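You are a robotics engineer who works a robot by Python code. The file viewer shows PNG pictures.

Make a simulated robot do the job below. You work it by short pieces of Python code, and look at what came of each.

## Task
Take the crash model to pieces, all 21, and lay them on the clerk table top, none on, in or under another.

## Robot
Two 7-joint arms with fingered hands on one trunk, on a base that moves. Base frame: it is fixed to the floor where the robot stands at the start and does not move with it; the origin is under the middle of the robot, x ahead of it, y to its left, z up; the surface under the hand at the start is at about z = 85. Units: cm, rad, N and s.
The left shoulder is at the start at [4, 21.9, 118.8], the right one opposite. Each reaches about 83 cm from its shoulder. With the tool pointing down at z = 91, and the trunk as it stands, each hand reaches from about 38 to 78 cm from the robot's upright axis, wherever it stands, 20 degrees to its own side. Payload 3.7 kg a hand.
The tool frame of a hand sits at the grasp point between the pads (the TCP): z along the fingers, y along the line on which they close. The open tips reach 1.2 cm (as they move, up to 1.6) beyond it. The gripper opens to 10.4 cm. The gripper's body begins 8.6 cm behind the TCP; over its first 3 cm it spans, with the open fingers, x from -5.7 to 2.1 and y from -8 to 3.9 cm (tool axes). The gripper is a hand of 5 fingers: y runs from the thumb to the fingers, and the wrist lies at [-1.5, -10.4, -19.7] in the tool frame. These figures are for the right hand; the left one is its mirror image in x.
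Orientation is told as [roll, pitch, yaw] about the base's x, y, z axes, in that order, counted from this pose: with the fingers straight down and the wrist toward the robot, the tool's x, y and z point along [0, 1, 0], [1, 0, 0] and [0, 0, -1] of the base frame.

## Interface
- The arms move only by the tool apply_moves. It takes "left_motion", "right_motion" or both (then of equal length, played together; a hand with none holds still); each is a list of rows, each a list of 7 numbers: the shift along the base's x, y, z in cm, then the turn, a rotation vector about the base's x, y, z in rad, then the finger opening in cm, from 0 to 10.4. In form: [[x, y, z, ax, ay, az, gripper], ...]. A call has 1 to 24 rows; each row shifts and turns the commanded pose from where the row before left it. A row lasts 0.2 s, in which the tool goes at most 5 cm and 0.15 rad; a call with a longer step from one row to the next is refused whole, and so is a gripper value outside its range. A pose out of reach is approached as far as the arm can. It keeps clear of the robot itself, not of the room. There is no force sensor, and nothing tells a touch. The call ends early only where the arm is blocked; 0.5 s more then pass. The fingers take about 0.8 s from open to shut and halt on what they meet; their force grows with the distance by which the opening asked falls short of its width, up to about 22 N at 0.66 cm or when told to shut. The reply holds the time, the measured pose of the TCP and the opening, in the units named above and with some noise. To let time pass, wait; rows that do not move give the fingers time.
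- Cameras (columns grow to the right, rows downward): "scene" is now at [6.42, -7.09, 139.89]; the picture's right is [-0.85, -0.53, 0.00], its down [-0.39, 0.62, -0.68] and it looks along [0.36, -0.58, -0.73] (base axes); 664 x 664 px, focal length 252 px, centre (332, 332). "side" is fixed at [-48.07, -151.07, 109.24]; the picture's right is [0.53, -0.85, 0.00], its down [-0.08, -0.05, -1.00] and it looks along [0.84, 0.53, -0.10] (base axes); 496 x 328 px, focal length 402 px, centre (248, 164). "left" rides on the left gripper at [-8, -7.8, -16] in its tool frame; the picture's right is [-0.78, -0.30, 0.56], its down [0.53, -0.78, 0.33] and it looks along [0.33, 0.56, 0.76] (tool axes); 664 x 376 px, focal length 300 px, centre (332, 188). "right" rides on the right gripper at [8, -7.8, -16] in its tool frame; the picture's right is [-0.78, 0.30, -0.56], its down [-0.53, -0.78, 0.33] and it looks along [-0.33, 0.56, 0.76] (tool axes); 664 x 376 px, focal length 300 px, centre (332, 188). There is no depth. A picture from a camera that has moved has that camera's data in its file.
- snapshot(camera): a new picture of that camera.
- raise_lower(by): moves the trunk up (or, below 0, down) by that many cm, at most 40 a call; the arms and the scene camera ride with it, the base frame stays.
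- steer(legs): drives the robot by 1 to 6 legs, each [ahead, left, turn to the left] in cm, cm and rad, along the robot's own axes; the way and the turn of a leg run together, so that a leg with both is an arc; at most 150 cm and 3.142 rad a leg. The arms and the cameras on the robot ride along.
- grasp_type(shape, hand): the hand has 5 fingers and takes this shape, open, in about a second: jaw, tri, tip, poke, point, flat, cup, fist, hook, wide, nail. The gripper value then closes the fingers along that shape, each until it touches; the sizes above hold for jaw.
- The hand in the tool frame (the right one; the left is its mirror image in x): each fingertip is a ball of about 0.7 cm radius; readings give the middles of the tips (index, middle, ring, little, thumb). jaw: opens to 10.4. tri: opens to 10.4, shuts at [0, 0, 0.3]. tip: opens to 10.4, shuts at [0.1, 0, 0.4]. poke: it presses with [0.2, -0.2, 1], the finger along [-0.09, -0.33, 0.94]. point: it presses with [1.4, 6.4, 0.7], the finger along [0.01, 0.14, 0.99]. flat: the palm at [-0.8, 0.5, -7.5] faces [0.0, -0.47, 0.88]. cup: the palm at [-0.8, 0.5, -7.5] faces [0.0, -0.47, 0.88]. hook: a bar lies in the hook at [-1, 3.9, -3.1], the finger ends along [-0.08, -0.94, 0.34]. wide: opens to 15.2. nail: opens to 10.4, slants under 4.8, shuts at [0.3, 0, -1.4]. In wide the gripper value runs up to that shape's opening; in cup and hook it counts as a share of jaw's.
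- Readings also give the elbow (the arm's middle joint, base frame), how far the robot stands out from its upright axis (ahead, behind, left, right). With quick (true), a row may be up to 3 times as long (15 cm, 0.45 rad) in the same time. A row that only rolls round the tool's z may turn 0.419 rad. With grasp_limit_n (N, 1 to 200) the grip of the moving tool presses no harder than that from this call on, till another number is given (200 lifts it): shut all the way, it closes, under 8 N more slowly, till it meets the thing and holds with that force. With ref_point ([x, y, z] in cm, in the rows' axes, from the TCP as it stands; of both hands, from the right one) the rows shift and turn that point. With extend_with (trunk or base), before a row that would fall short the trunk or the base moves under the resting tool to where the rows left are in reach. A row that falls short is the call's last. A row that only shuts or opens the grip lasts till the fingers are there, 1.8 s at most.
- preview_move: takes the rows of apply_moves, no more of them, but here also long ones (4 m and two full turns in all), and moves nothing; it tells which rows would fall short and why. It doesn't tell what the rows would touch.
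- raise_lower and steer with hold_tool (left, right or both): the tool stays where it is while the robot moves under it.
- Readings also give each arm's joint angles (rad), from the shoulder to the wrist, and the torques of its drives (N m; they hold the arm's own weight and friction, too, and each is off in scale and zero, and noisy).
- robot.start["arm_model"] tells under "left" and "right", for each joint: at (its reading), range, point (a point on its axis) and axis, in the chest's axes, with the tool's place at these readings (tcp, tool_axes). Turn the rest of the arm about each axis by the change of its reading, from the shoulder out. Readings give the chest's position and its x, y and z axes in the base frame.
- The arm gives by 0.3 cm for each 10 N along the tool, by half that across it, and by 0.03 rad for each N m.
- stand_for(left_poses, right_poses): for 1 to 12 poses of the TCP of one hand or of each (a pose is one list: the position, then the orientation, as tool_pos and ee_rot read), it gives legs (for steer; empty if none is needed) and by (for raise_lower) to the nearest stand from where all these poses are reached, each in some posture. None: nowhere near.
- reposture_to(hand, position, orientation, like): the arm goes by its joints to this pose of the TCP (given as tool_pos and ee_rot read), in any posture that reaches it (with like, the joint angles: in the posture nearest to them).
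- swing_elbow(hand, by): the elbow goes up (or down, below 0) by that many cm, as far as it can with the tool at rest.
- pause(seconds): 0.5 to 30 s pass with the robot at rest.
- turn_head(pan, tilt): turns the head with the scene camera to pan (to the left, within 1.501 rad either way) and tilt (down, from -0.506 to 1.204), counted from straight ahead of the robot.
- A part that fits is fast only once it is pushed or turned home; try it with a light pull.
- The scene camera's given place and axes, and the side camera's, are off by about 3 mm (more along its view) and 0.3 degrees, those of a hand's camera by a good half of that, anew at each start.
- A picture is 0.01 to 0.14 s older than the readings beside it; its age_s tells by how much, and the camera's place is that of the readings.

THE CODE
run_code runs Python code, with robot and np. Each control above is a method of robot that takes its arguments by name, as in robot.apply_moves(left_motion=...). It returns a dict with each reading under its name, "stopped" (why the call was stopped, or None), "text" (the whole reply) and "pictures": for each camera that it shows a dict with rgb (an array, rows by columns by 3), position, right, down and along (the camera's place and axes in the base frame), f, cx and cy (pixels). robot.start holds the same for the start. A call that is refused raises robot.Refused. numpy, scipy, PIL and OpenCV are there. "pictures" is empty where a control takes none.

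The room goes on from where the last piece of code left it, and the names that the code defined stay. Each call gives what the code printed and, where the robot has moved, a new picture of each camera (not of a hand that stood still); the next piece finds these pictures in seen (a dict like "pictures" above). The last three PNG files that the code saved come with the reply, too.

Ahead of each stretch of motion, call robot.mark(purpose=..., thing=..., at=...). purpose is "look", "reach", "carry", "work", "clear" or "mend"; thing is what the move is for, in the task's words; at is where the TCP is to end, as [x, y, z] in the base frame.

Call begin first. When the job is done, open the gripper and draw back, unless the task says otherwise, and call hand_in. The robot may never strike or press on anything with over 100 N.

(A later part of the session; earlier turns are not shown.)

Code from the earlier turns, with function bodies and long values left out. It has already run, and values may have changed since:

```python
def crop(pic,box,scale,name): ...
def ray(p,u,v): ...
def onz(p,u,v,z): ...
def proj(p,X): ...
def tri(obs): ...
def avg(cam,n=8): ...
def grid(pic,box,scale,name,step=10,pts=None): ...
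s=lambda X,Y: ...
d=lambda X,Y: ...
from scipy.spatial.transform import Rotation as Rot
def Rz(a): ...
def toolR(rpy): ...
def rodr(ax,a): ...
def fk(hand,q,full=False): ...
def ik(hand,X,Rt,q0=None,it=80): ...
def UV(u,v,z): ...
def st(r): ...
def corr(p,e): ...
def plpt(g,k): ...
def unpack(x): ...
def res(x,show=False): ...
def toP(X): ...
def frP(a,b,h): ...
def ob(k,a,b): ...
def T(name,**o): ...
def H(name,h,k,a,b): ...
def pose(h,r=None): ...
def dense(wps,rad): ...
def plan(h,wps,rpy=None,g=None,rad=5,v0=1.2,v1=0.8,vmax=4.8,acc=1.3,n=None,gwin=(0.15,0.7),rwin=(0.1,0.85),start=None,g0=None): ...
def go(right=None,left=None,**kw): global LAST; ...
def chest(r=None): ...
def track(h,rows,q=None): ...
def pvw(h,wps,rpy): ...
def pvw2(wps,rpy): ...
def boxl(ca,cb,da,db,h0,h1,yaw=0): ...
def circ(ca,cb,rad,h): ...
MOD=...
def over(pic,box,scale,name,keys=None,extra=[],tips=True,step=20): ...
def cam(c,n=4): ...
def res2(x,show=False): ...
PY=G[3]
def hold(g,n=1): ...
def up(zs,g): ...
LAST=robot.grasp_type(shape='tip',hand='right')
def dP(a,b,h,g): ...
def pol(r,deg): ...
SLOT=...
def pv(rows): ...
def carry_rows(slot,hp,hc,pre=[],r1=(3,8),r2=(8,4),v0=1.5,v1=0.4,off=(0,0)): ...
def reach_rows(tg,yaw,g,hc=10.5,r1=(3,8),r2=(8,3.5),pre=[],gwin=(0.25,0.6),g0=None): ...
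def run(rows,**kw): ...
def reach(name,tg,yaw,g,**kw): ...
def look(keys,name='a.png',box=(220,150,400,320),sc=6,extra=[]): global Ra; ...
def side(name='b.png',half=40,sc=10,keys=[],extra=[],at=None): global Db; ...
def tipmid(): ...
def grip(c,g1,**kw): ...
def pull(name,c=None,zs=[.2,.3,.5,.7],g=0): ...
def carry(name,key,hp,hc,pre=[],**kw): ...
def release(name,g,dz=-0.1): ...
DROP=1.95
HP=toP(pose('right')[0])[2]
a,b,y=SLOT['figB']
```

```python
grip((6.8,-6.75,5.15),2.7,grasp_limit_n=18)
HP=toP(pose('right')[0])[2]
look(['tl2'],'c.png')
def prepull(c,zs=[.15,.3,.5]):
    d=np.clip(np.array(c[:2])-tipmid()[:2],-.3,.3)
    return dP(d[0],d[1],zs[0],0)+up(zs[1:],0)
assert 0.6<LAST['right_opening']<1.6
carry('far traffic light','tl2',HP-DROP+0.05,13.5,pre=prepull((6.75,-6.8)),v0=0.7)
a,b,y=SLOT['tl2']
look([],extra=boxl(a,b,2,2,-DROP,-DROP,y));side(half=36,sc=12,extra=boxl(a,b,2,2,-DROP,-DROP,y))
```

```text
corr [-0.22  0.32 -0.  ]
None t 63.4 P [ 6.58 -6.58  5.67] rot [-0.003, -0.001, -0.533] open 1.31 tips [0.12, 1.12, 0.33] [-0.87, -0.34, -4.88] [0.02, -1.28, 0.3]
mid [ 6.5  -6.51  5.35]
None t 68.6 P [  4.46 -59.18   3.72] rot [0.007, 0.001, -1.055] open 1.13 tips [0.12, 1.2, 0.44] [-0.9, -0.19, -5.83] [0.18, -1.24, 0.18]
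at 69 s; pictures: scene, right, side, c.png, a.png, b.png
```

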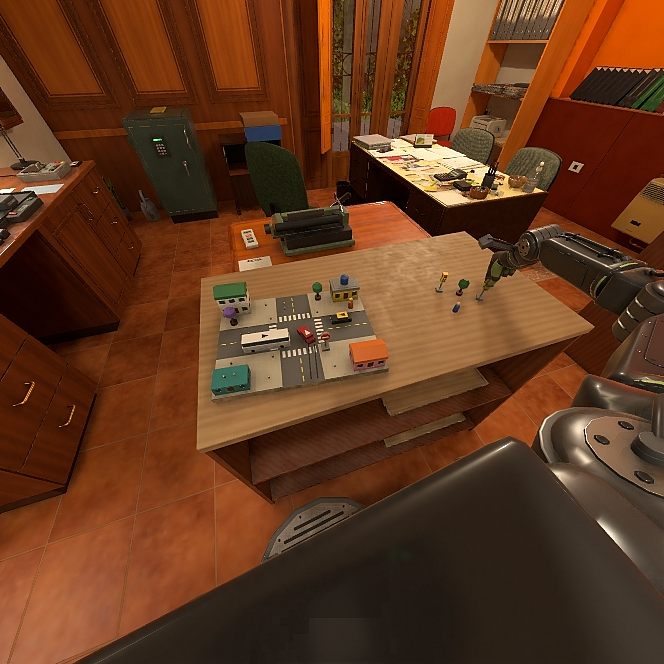

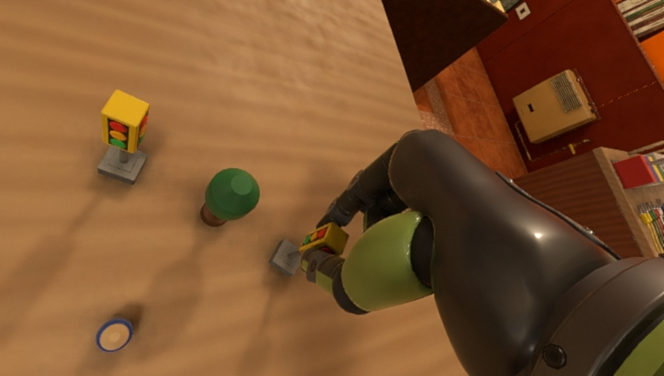

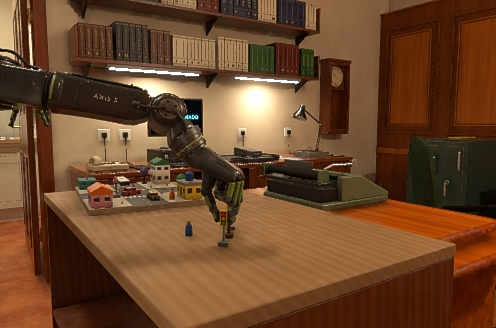

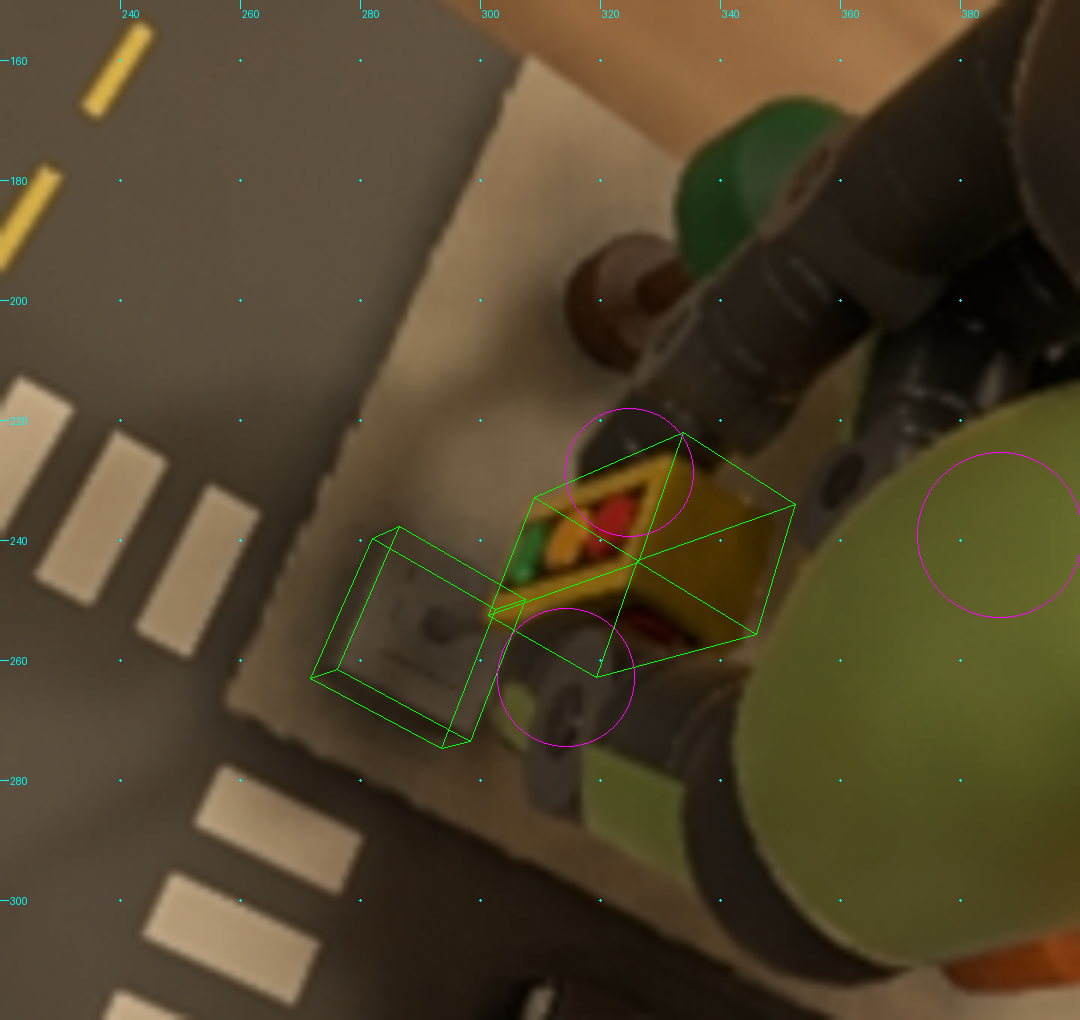

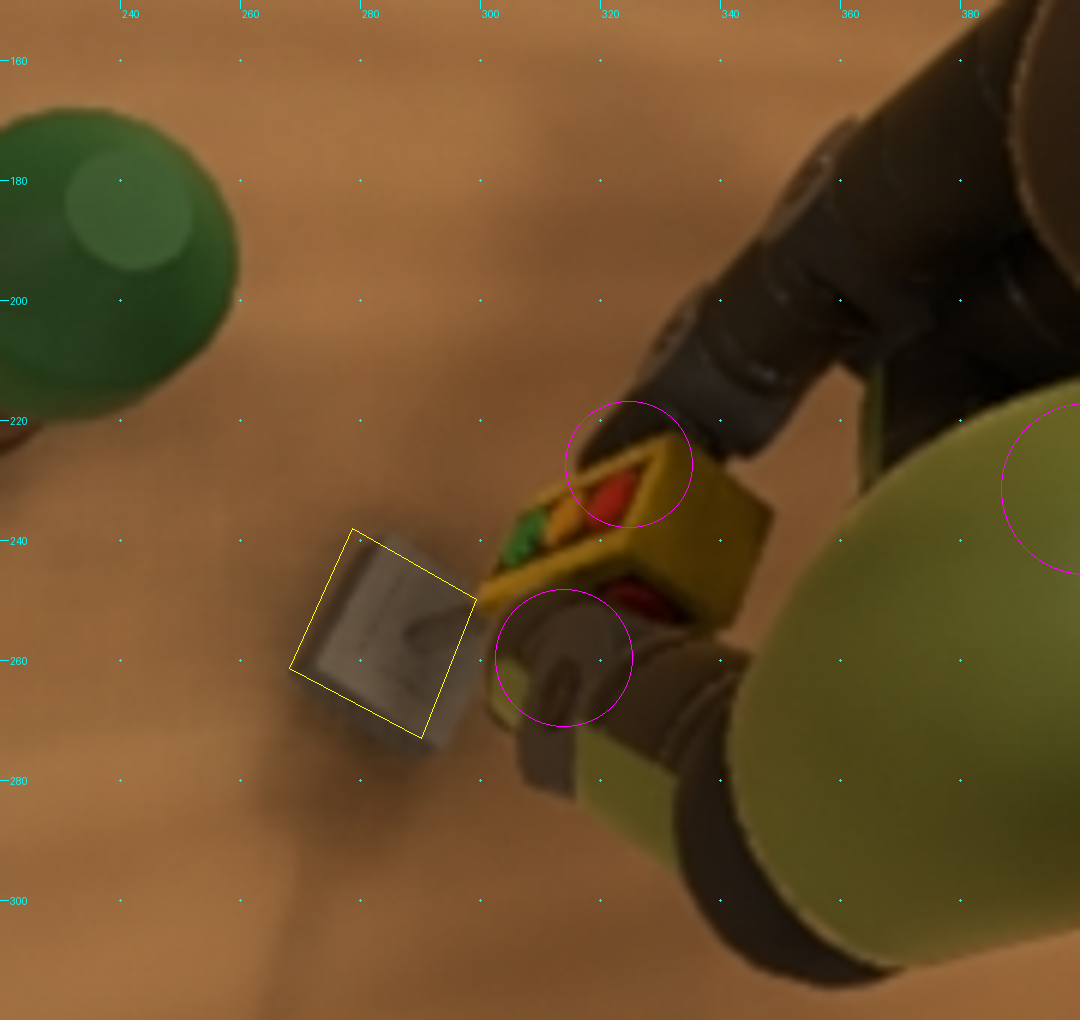

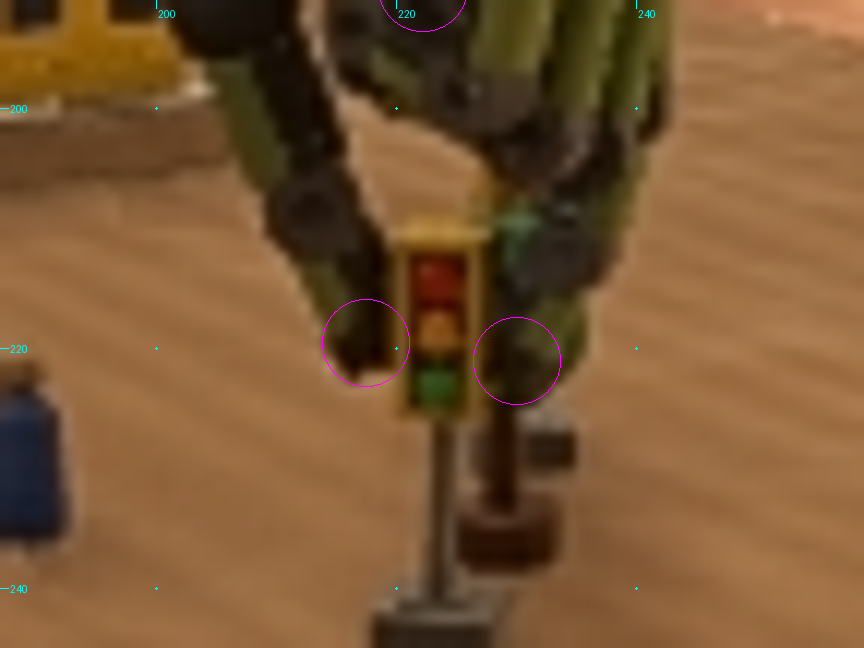

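```python
CMD=pose('right')[0].copy();CR=pose('right')[1]
_go=go
def go(right=None,left=None,**kw):
    global CMD,CR
    r=_go(right,left,**kw)
    if right is not None:
        for w in right: CMD=CMD+w[:3];CR=Rot.from_rotvec(w[3:6])*CR
        m,R=meas('right');e=m-CMD
        print('   err',Rz(-PY)@e)
        CMD=m if (r.get('stopped') or np.linalg.norm(e)>0.8) else CMD+0.3*e
        CR=Rot.from_rotvec(0.5*(R*CR.inv()).as_rotvec())*CR
    return r
def meas(h): return np.array(LAST[h+'_tool_pos'],float),Rot.from_euler('xyz',LAST[h+'_ee_rot'])
def carry_rows(slot,hp,hc,pre=[],r1=(3,8),r2=(8,4),v0=1.5,v1=0.4):
    a,b,y=slot;p,R=CMD.copy(),CR
    for w in pre: p=p+w[:3]
    P0=toP(p)
    return pre+plan('right',[frP(P0[0],P0[1],hc),frP(a,b,hc),frP(a,b,hp)],[0,0,PY+y],rad=[r1,r2],v0=v0,v1=v1,acc=1.1,rwin=(0.2,0.75),start=(p,R))
def reach_rows(tg,yaw,g,hc=10.5,r1=(3,8),r2=(8,3.5),pre=[],gwin=(0.25,0.6),g0=None):
    p,R=CMD.copy(),CR
    for w in pre: p=p+w[:3]
    P0=toP(p)
    return pre+plan('right',[frP(P0[0],P0[1],hc),frP(tg[0],tg[1],hc),frP(*tg)],[0,0,PY+yaw],g,rad=[r1,r2],v0=1.2,v1=0.3,acc=1.2,rwin=(0.2,0.75),gwin=gwin,start=(p,R),g0=g0)
def grip(c,g1,gain=0.6,**kw):
    d=np.array(c)-tipmid();d2=d-Rz(-PY)@(CMD-meas('right')[0])*0.7;print('corr',d,d2)
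    go((dP(*d2,g1) if np.linalg.norm(d2)>0.12 else [])+hold(0),**kw);print('mid',tipmid())
release('far traffic light',3.2,-0.05)
MOD['tank']=circ(12.6,-16.2,1.15,4.6)+circ(12.6,-16.2,1.15,7.0);MOD['froof']=boxl(12.6,-16.2,5.5,8.3,3.6,4.6)
reach('water tank',(12.6,-16.2,6.25),0,3.9,hc=11,r2=(6,2))
look(['tank','froof']);side()
```

```text
None t 70.1 P [  4.52 -59.15   3.65] rot [0.007, 0.001, -1.055] open 3.12 tips [0.01, 2.3, 0.34] [-0.83, -0.37, -4.88] [0.11, -2.33, 0.22]
   err [ 0.06  0.04 -0.02]
None t 73.9 P [ 12.76 -16.24   6.33] rot [-0.004, 0.005, -0.536] open 3.64 tips [0.0, 2.59, 0.35] [-0.82, -0.36, -4.67] [0.01, -2.72, 0.35]
   err [ 0.16 -0.04  0.08]
at 74 s; pictures: scene, right, side, a.png, b.png
```

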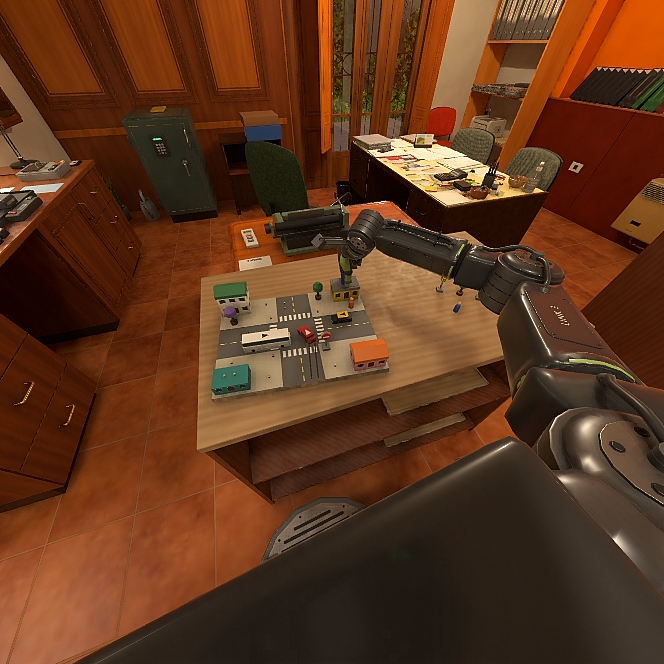

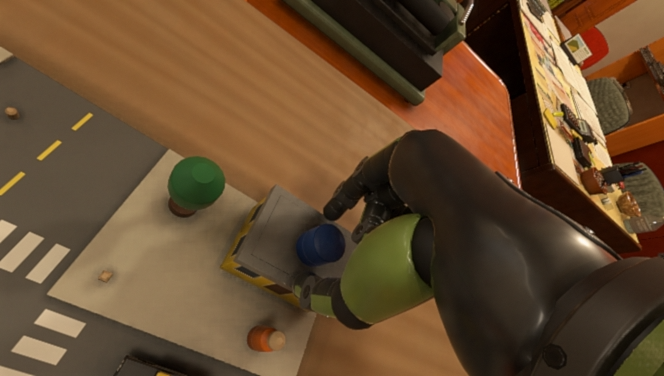

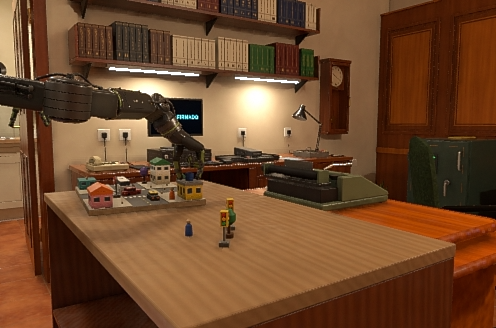

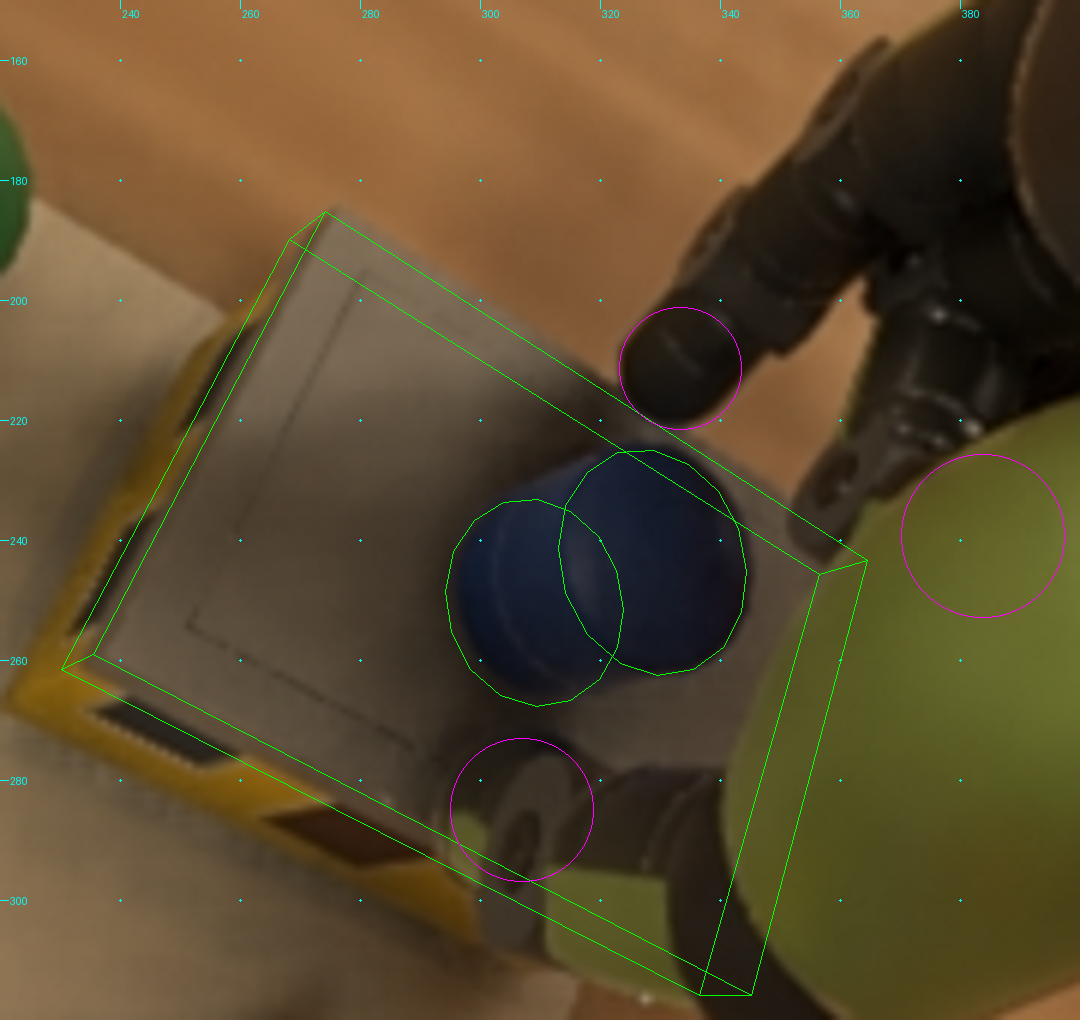

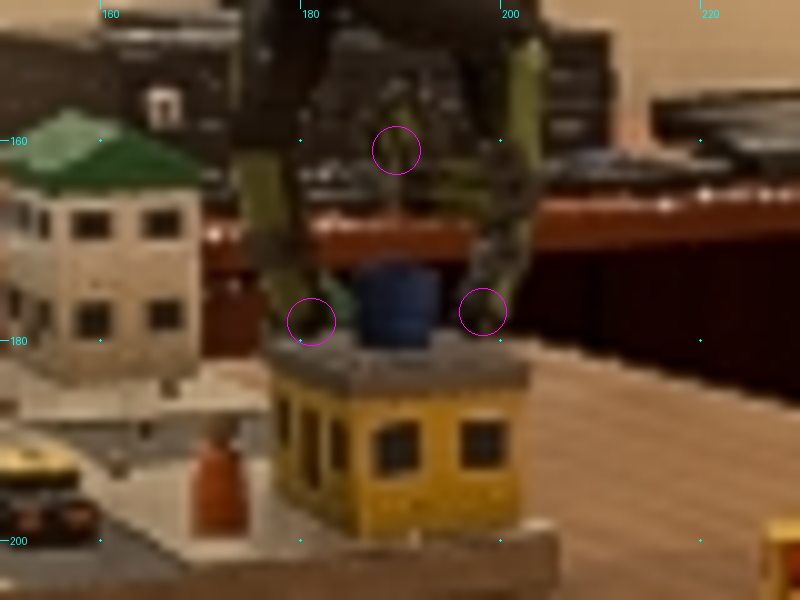

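```python
grip((12.62,-16.2,5.9),3.3,grasp_limit_n=11)
HP=toP(meas('right')[0])[2]
look(['tank'],'c.png')
go(pull('water tank',None,[.2,.3,.5,.7]))
look(['tank','froof']);side()
```

```text
corr [-0.07  0.03 -0.08] [ 0.    0.01 -0.04]
None t 75.4 P [ 12.76 -16.25   6.31] rot [-0.004, 0.005, -0.536] open 1.92 tips [0.03, 1.71, 0.4] [-0.79, -0.37, -5.27] [-0.13, -1.8, 0.3]
   err [ 0.11 -0.04  0.04]
mid [ 12.71 -16.3    5.96]
None t 76.8 P [ 12.69 -16.32   8.1 ] rot [-0.004, 0.005, -0.536] open 1.92 tips [0.03, 1.71, 0.4] [-0.79, -0.24, -5.88] [-0.13, -1.8, 0.3]
   err [ 0.01 -0.1   0.11]
at 77 s; pictures: scene, right, side, c.png, a.png, b.png
```

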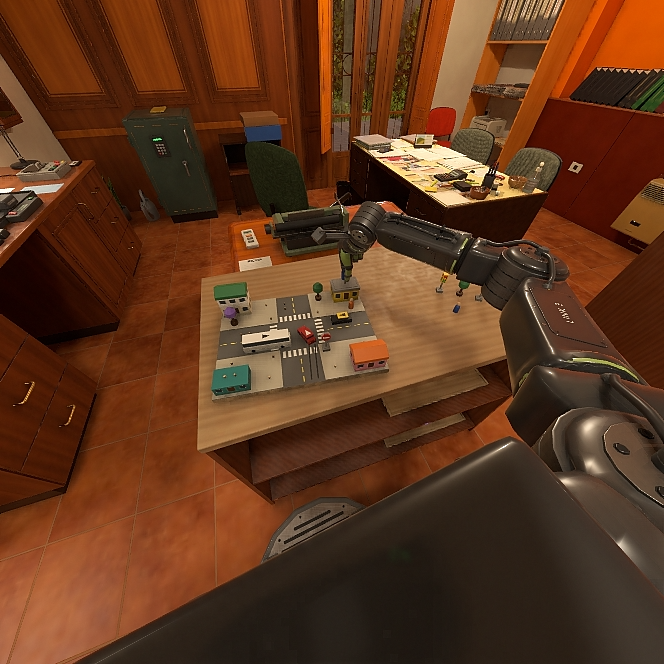

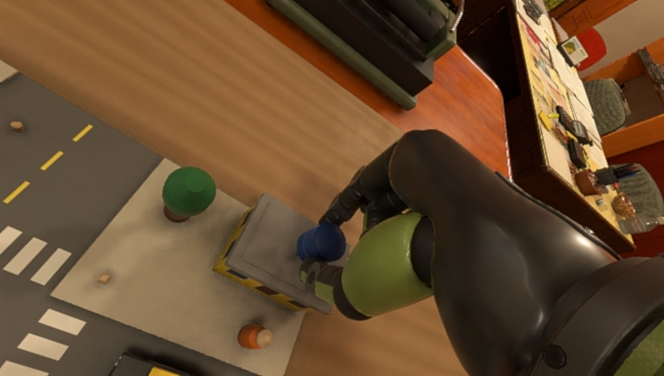

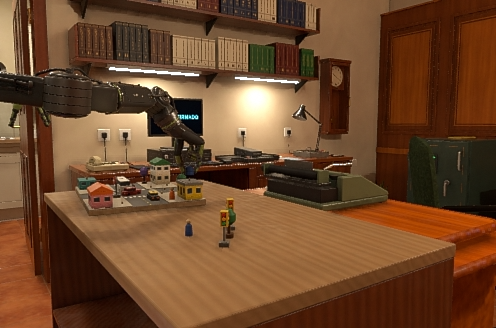

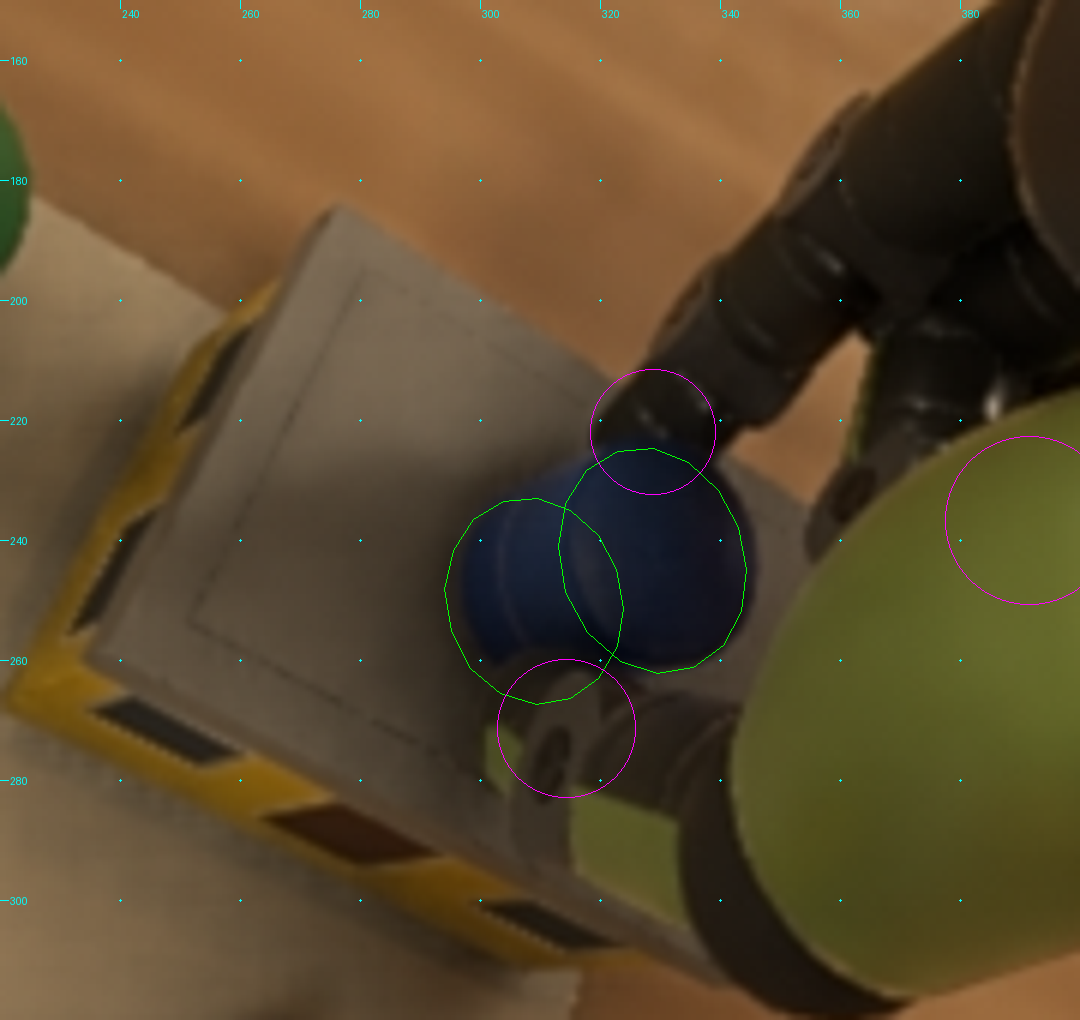

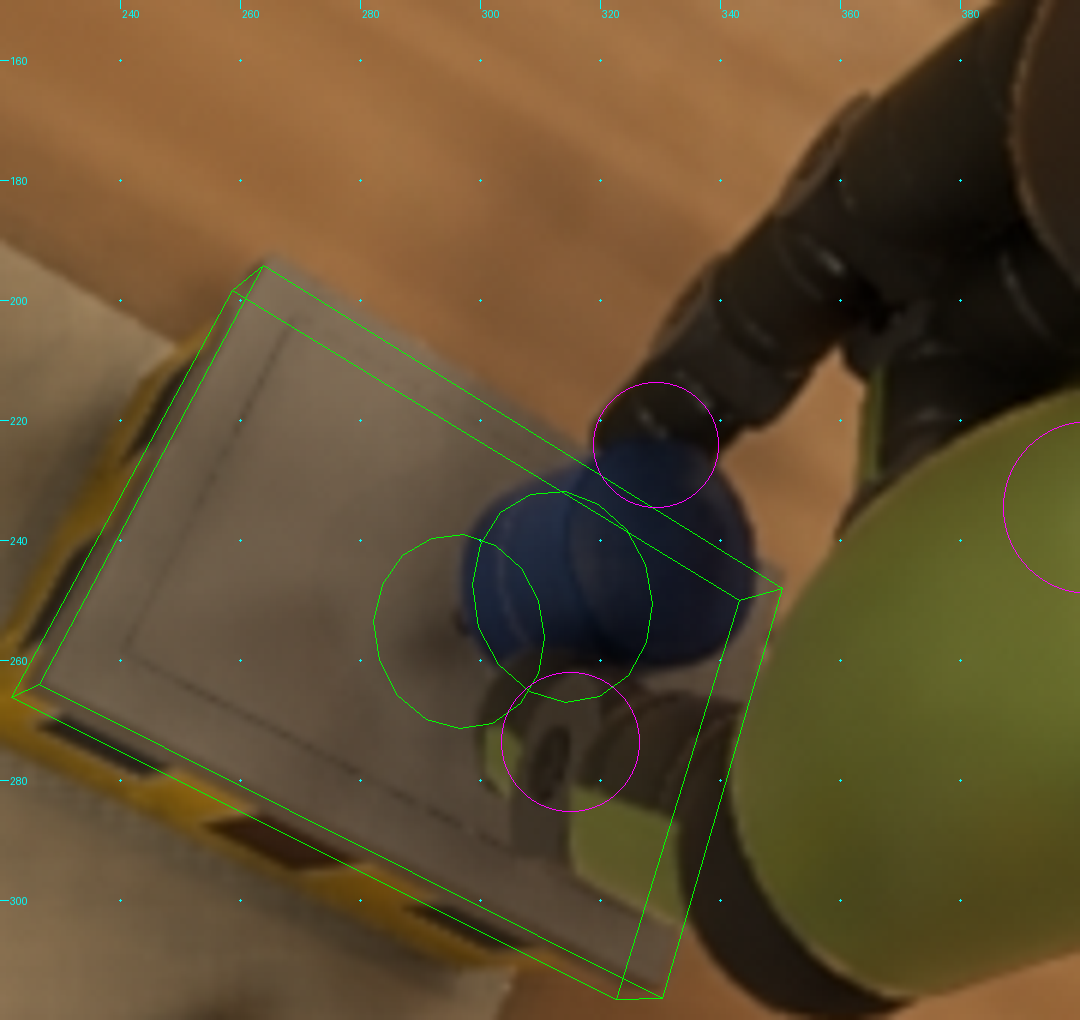

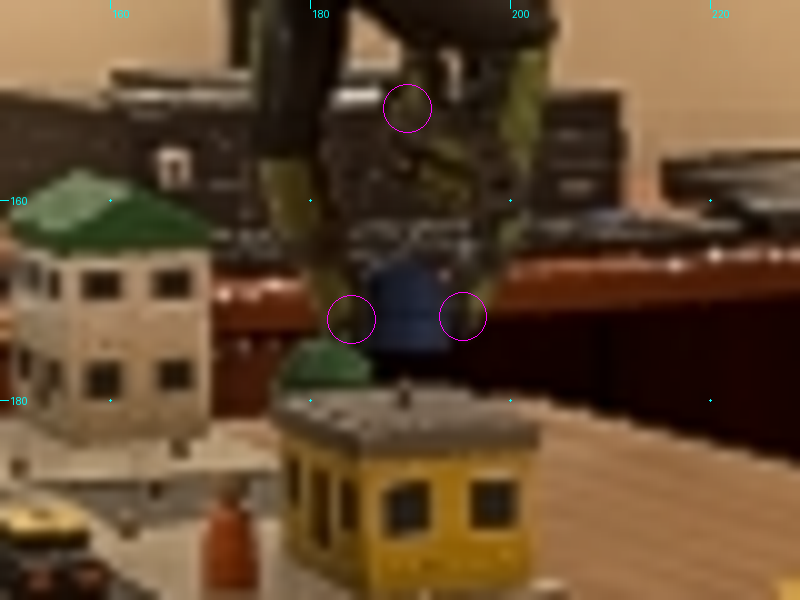

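```python
SLOT['tank']=pol(56.5,37);SLOT['figO']=pol(56.5,43)
carry('water tank','tank',HP-4.75-DROP+0.05,9,r1=(1,4),r2=(8,5))
a,b,y=SLOT['tank']
look([],extra=circ(a,b,1.15,-DROP));side(half=30,sc=14,extra=circ(a,b,1.15,-DROP))
```

```text
None t 80.3 P [ -2.06 -53.99  -0.47] rot [0.002, -0.004, -1.047] open 1.92 tips [0.03, 1.71, 0.4] [-0.79, -0.24, -5.88] [-0.13, -1.8, 0.3]
   err [ 0.11  0.01 -0.13]
at 80 s; pictures: scene, right, side, a.png, b.png
```

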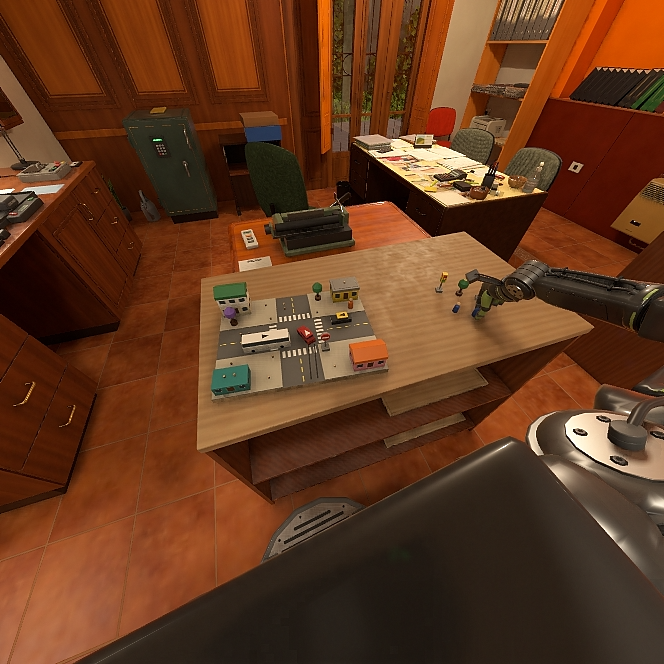

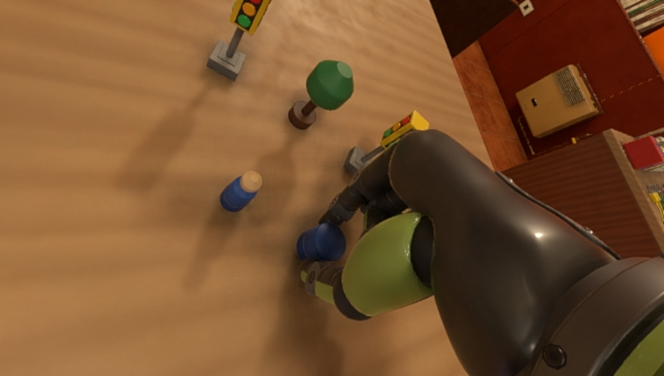

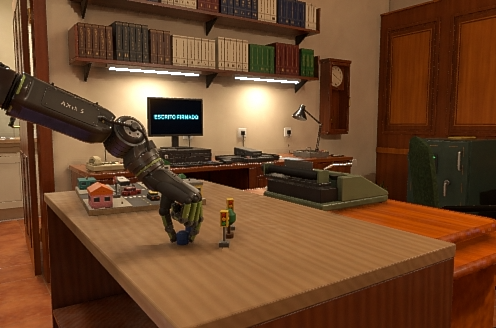

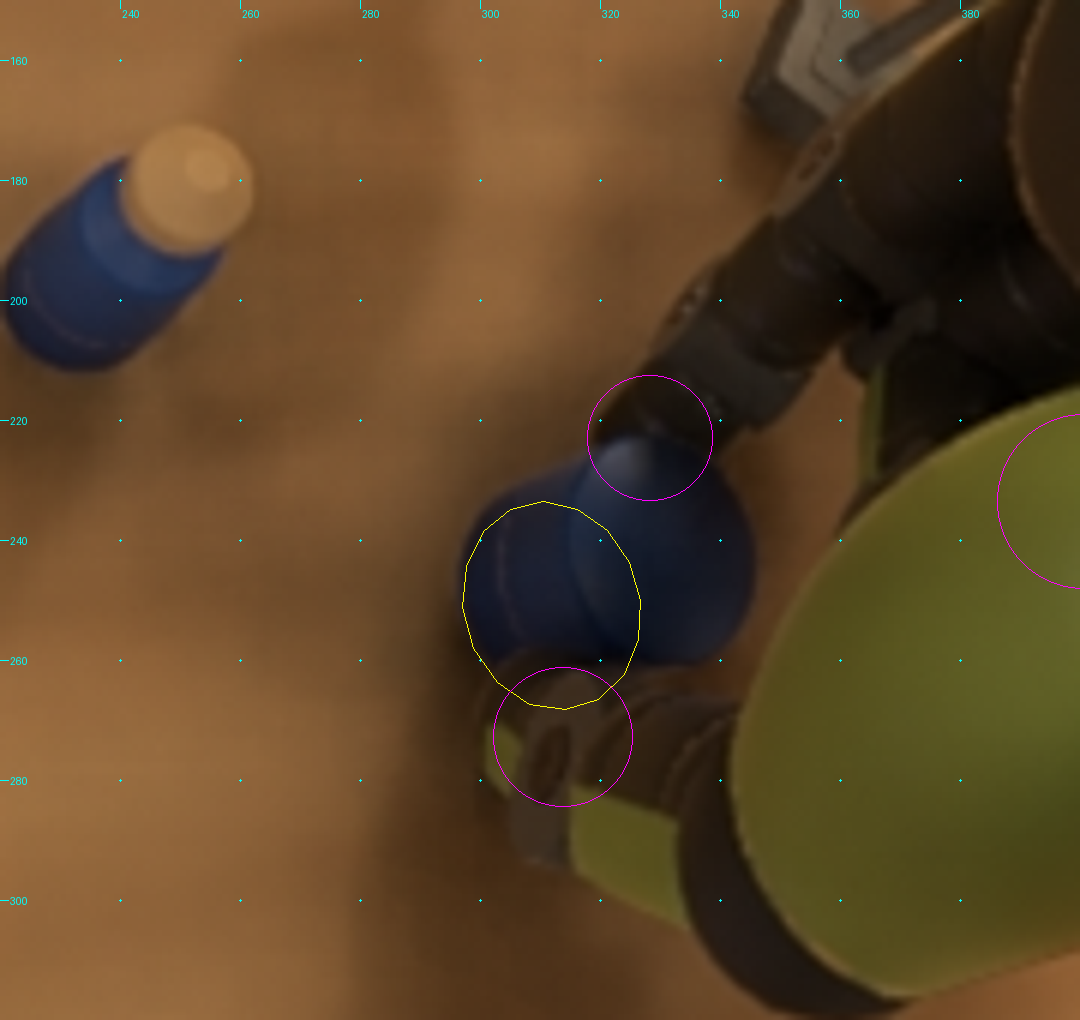

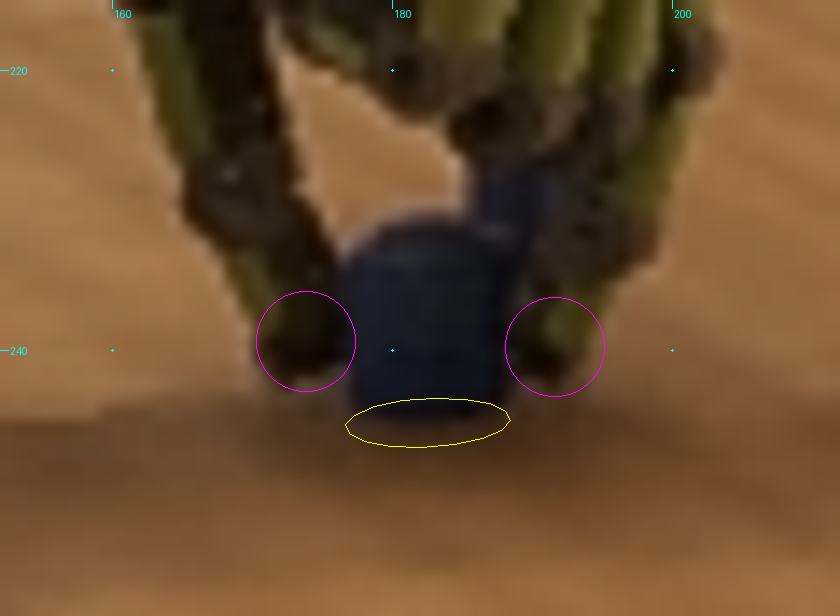

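```python
release('water tank',3.9,-0.1)
side('c.png',half=30,sc=14,extra=circ(a,b,1.15,-DROP))
MOD['treeG2']=circ(12.8,-8,1.5,4.3)+circ(12.8,-8,1,0)
reach('far green tree',(12.75,-8.0,4.45),0,4.6,hc=9,r1=(4,8),r2=(5,3))
look(['treeG2']);side()
```

```text
None t 82.0 P [ -2.13 -53.9   -0.55] rot [0.002, -0.004, -1.047] open 3.96 tips [0.07, 2.52, 0.43] [-0.85, -0.37, -4.72] [-0.02, -2.76, 0.29]
   err [ 0.02  0.1  -0.07]
None t 86.4 P [12.74 -8.07  4.42] rot [0.006, 0.0, -0.533] open 4.47 tips [0.07, 2.9, 0.42] [-0.87, -0.4, -4.71] [0.0, -3.12, 0.33]
   err [-0.01 -0.07 -0.03]
at 86 s; pictures: scene, right, side, c.png, a.png, b.png
```

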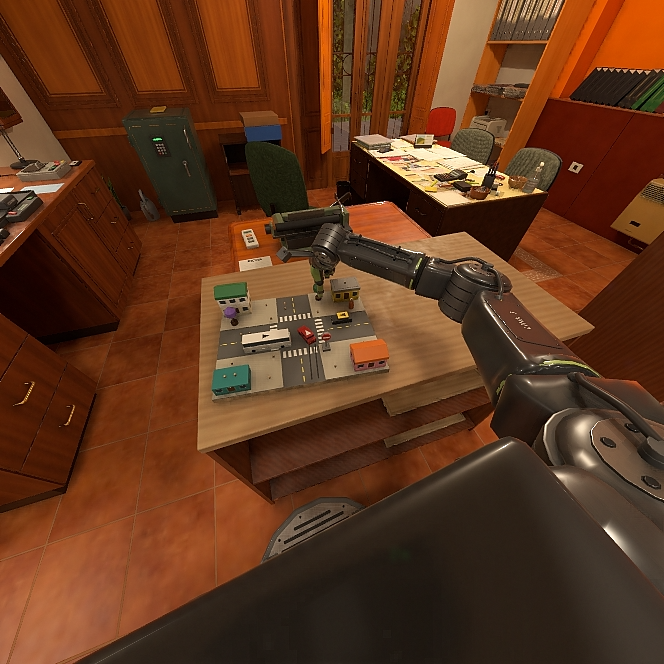

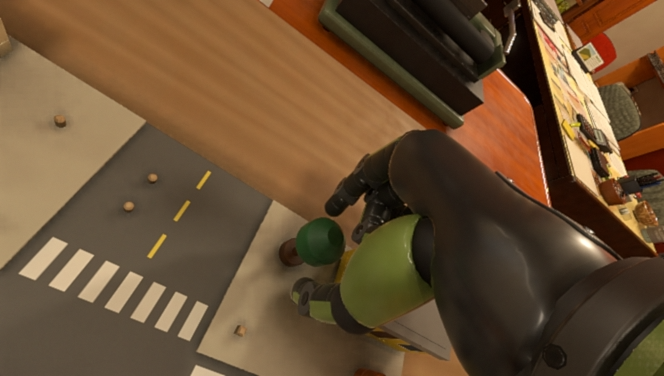

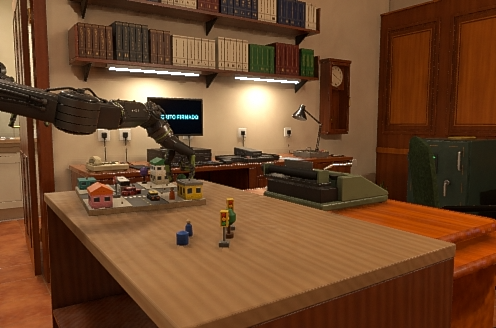

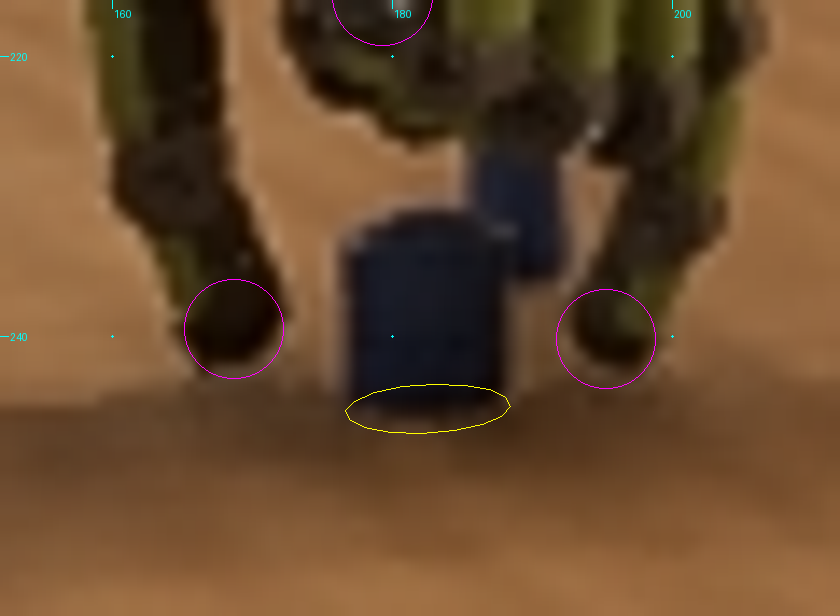

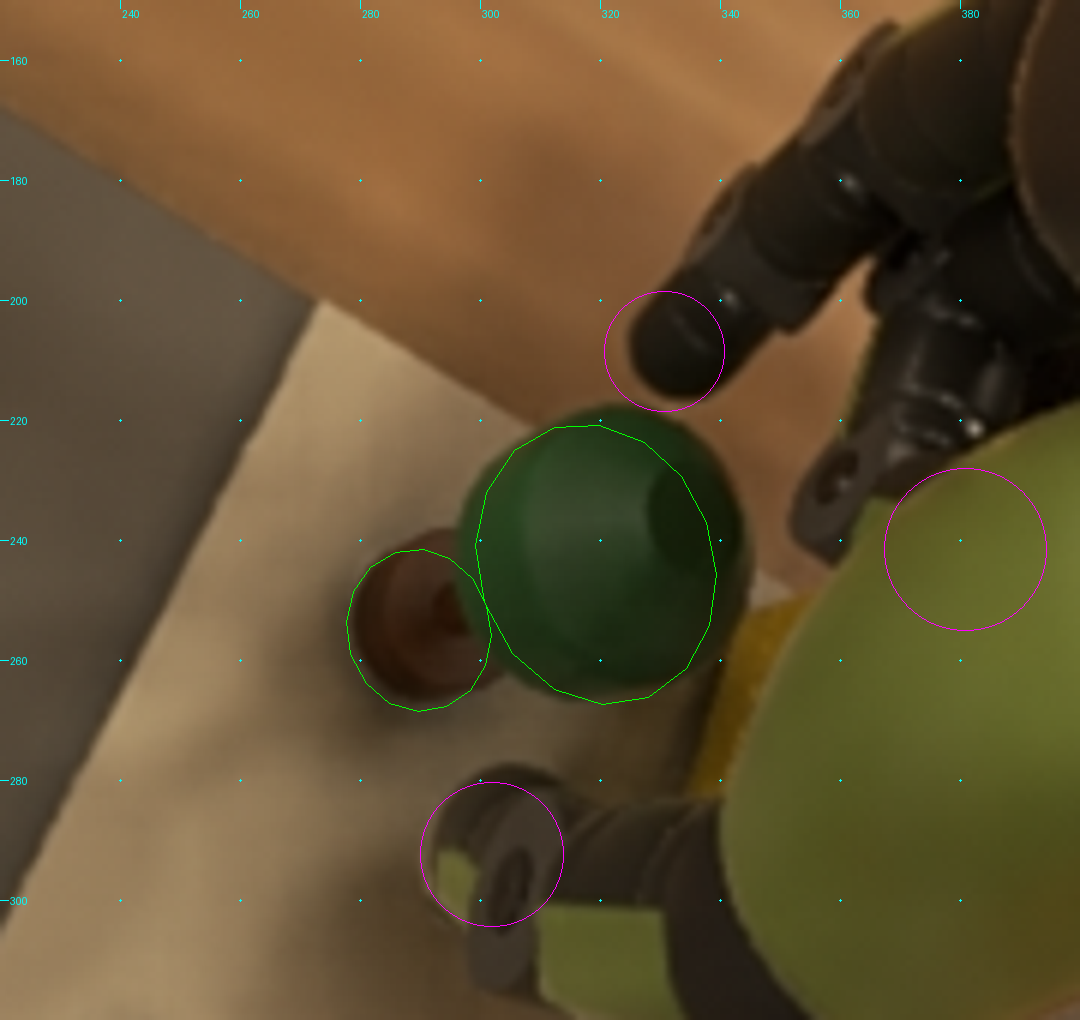

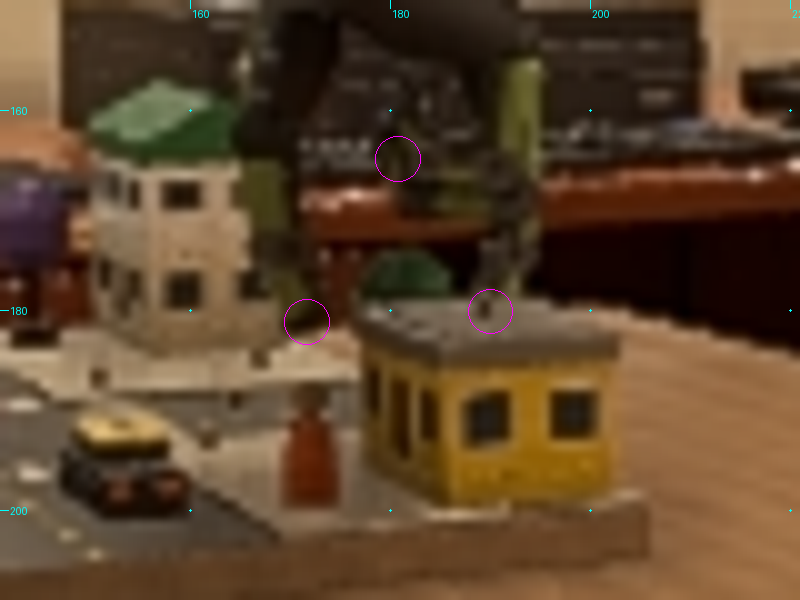

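```python
grip((12.9,-8.03,4.05),4.0,grasp_limit_n=12)
HP=toP(meas('right')[0])[2]
look(['treeG2'],'c.png')
assert 1.9<LAST['right_opening']<3.2
carry('far green tree','treeG2',HP-DROP,12,pre=up([.15,.3,.5],0),v0=0.7,r1=(2,5),r2=(4,3))
a,b,y=SLOT['treeG2']
look([],extra=circ(a,b,1,-DROP));side(half=36,sc=12,extra=circ(a,b,1,-DROP),at=(a,b,1))
```

```text
corr [0.27 0.   0.01] [ 0.27 -0.03 -0.01]
None t 88.1 P [12.92 -8.01  4.64] rot [0.006, 0.0, -0.533] open 2.52 tips [-0.04, 1.95, 0.4] [-0.89, -0.4, -5.24] [0.02, -1.93, 0.31]
   err [-0.09  0.05  0.21]
mid [12.93 -8.01  4.28]
None t 93.1 P [  0.56 -64.15   2.55] rot [-0.004, -0.006, -1.126] open 2.51 tips [0.12, 1.84, 0.34] [-0.83, -0.32, -5.82] [0.02, -1.93, 0.31]
   err [-0.06 -0.24 -0.14]
at 93 s; pictures: scene, right, side, c.png, a.png, b.png
```

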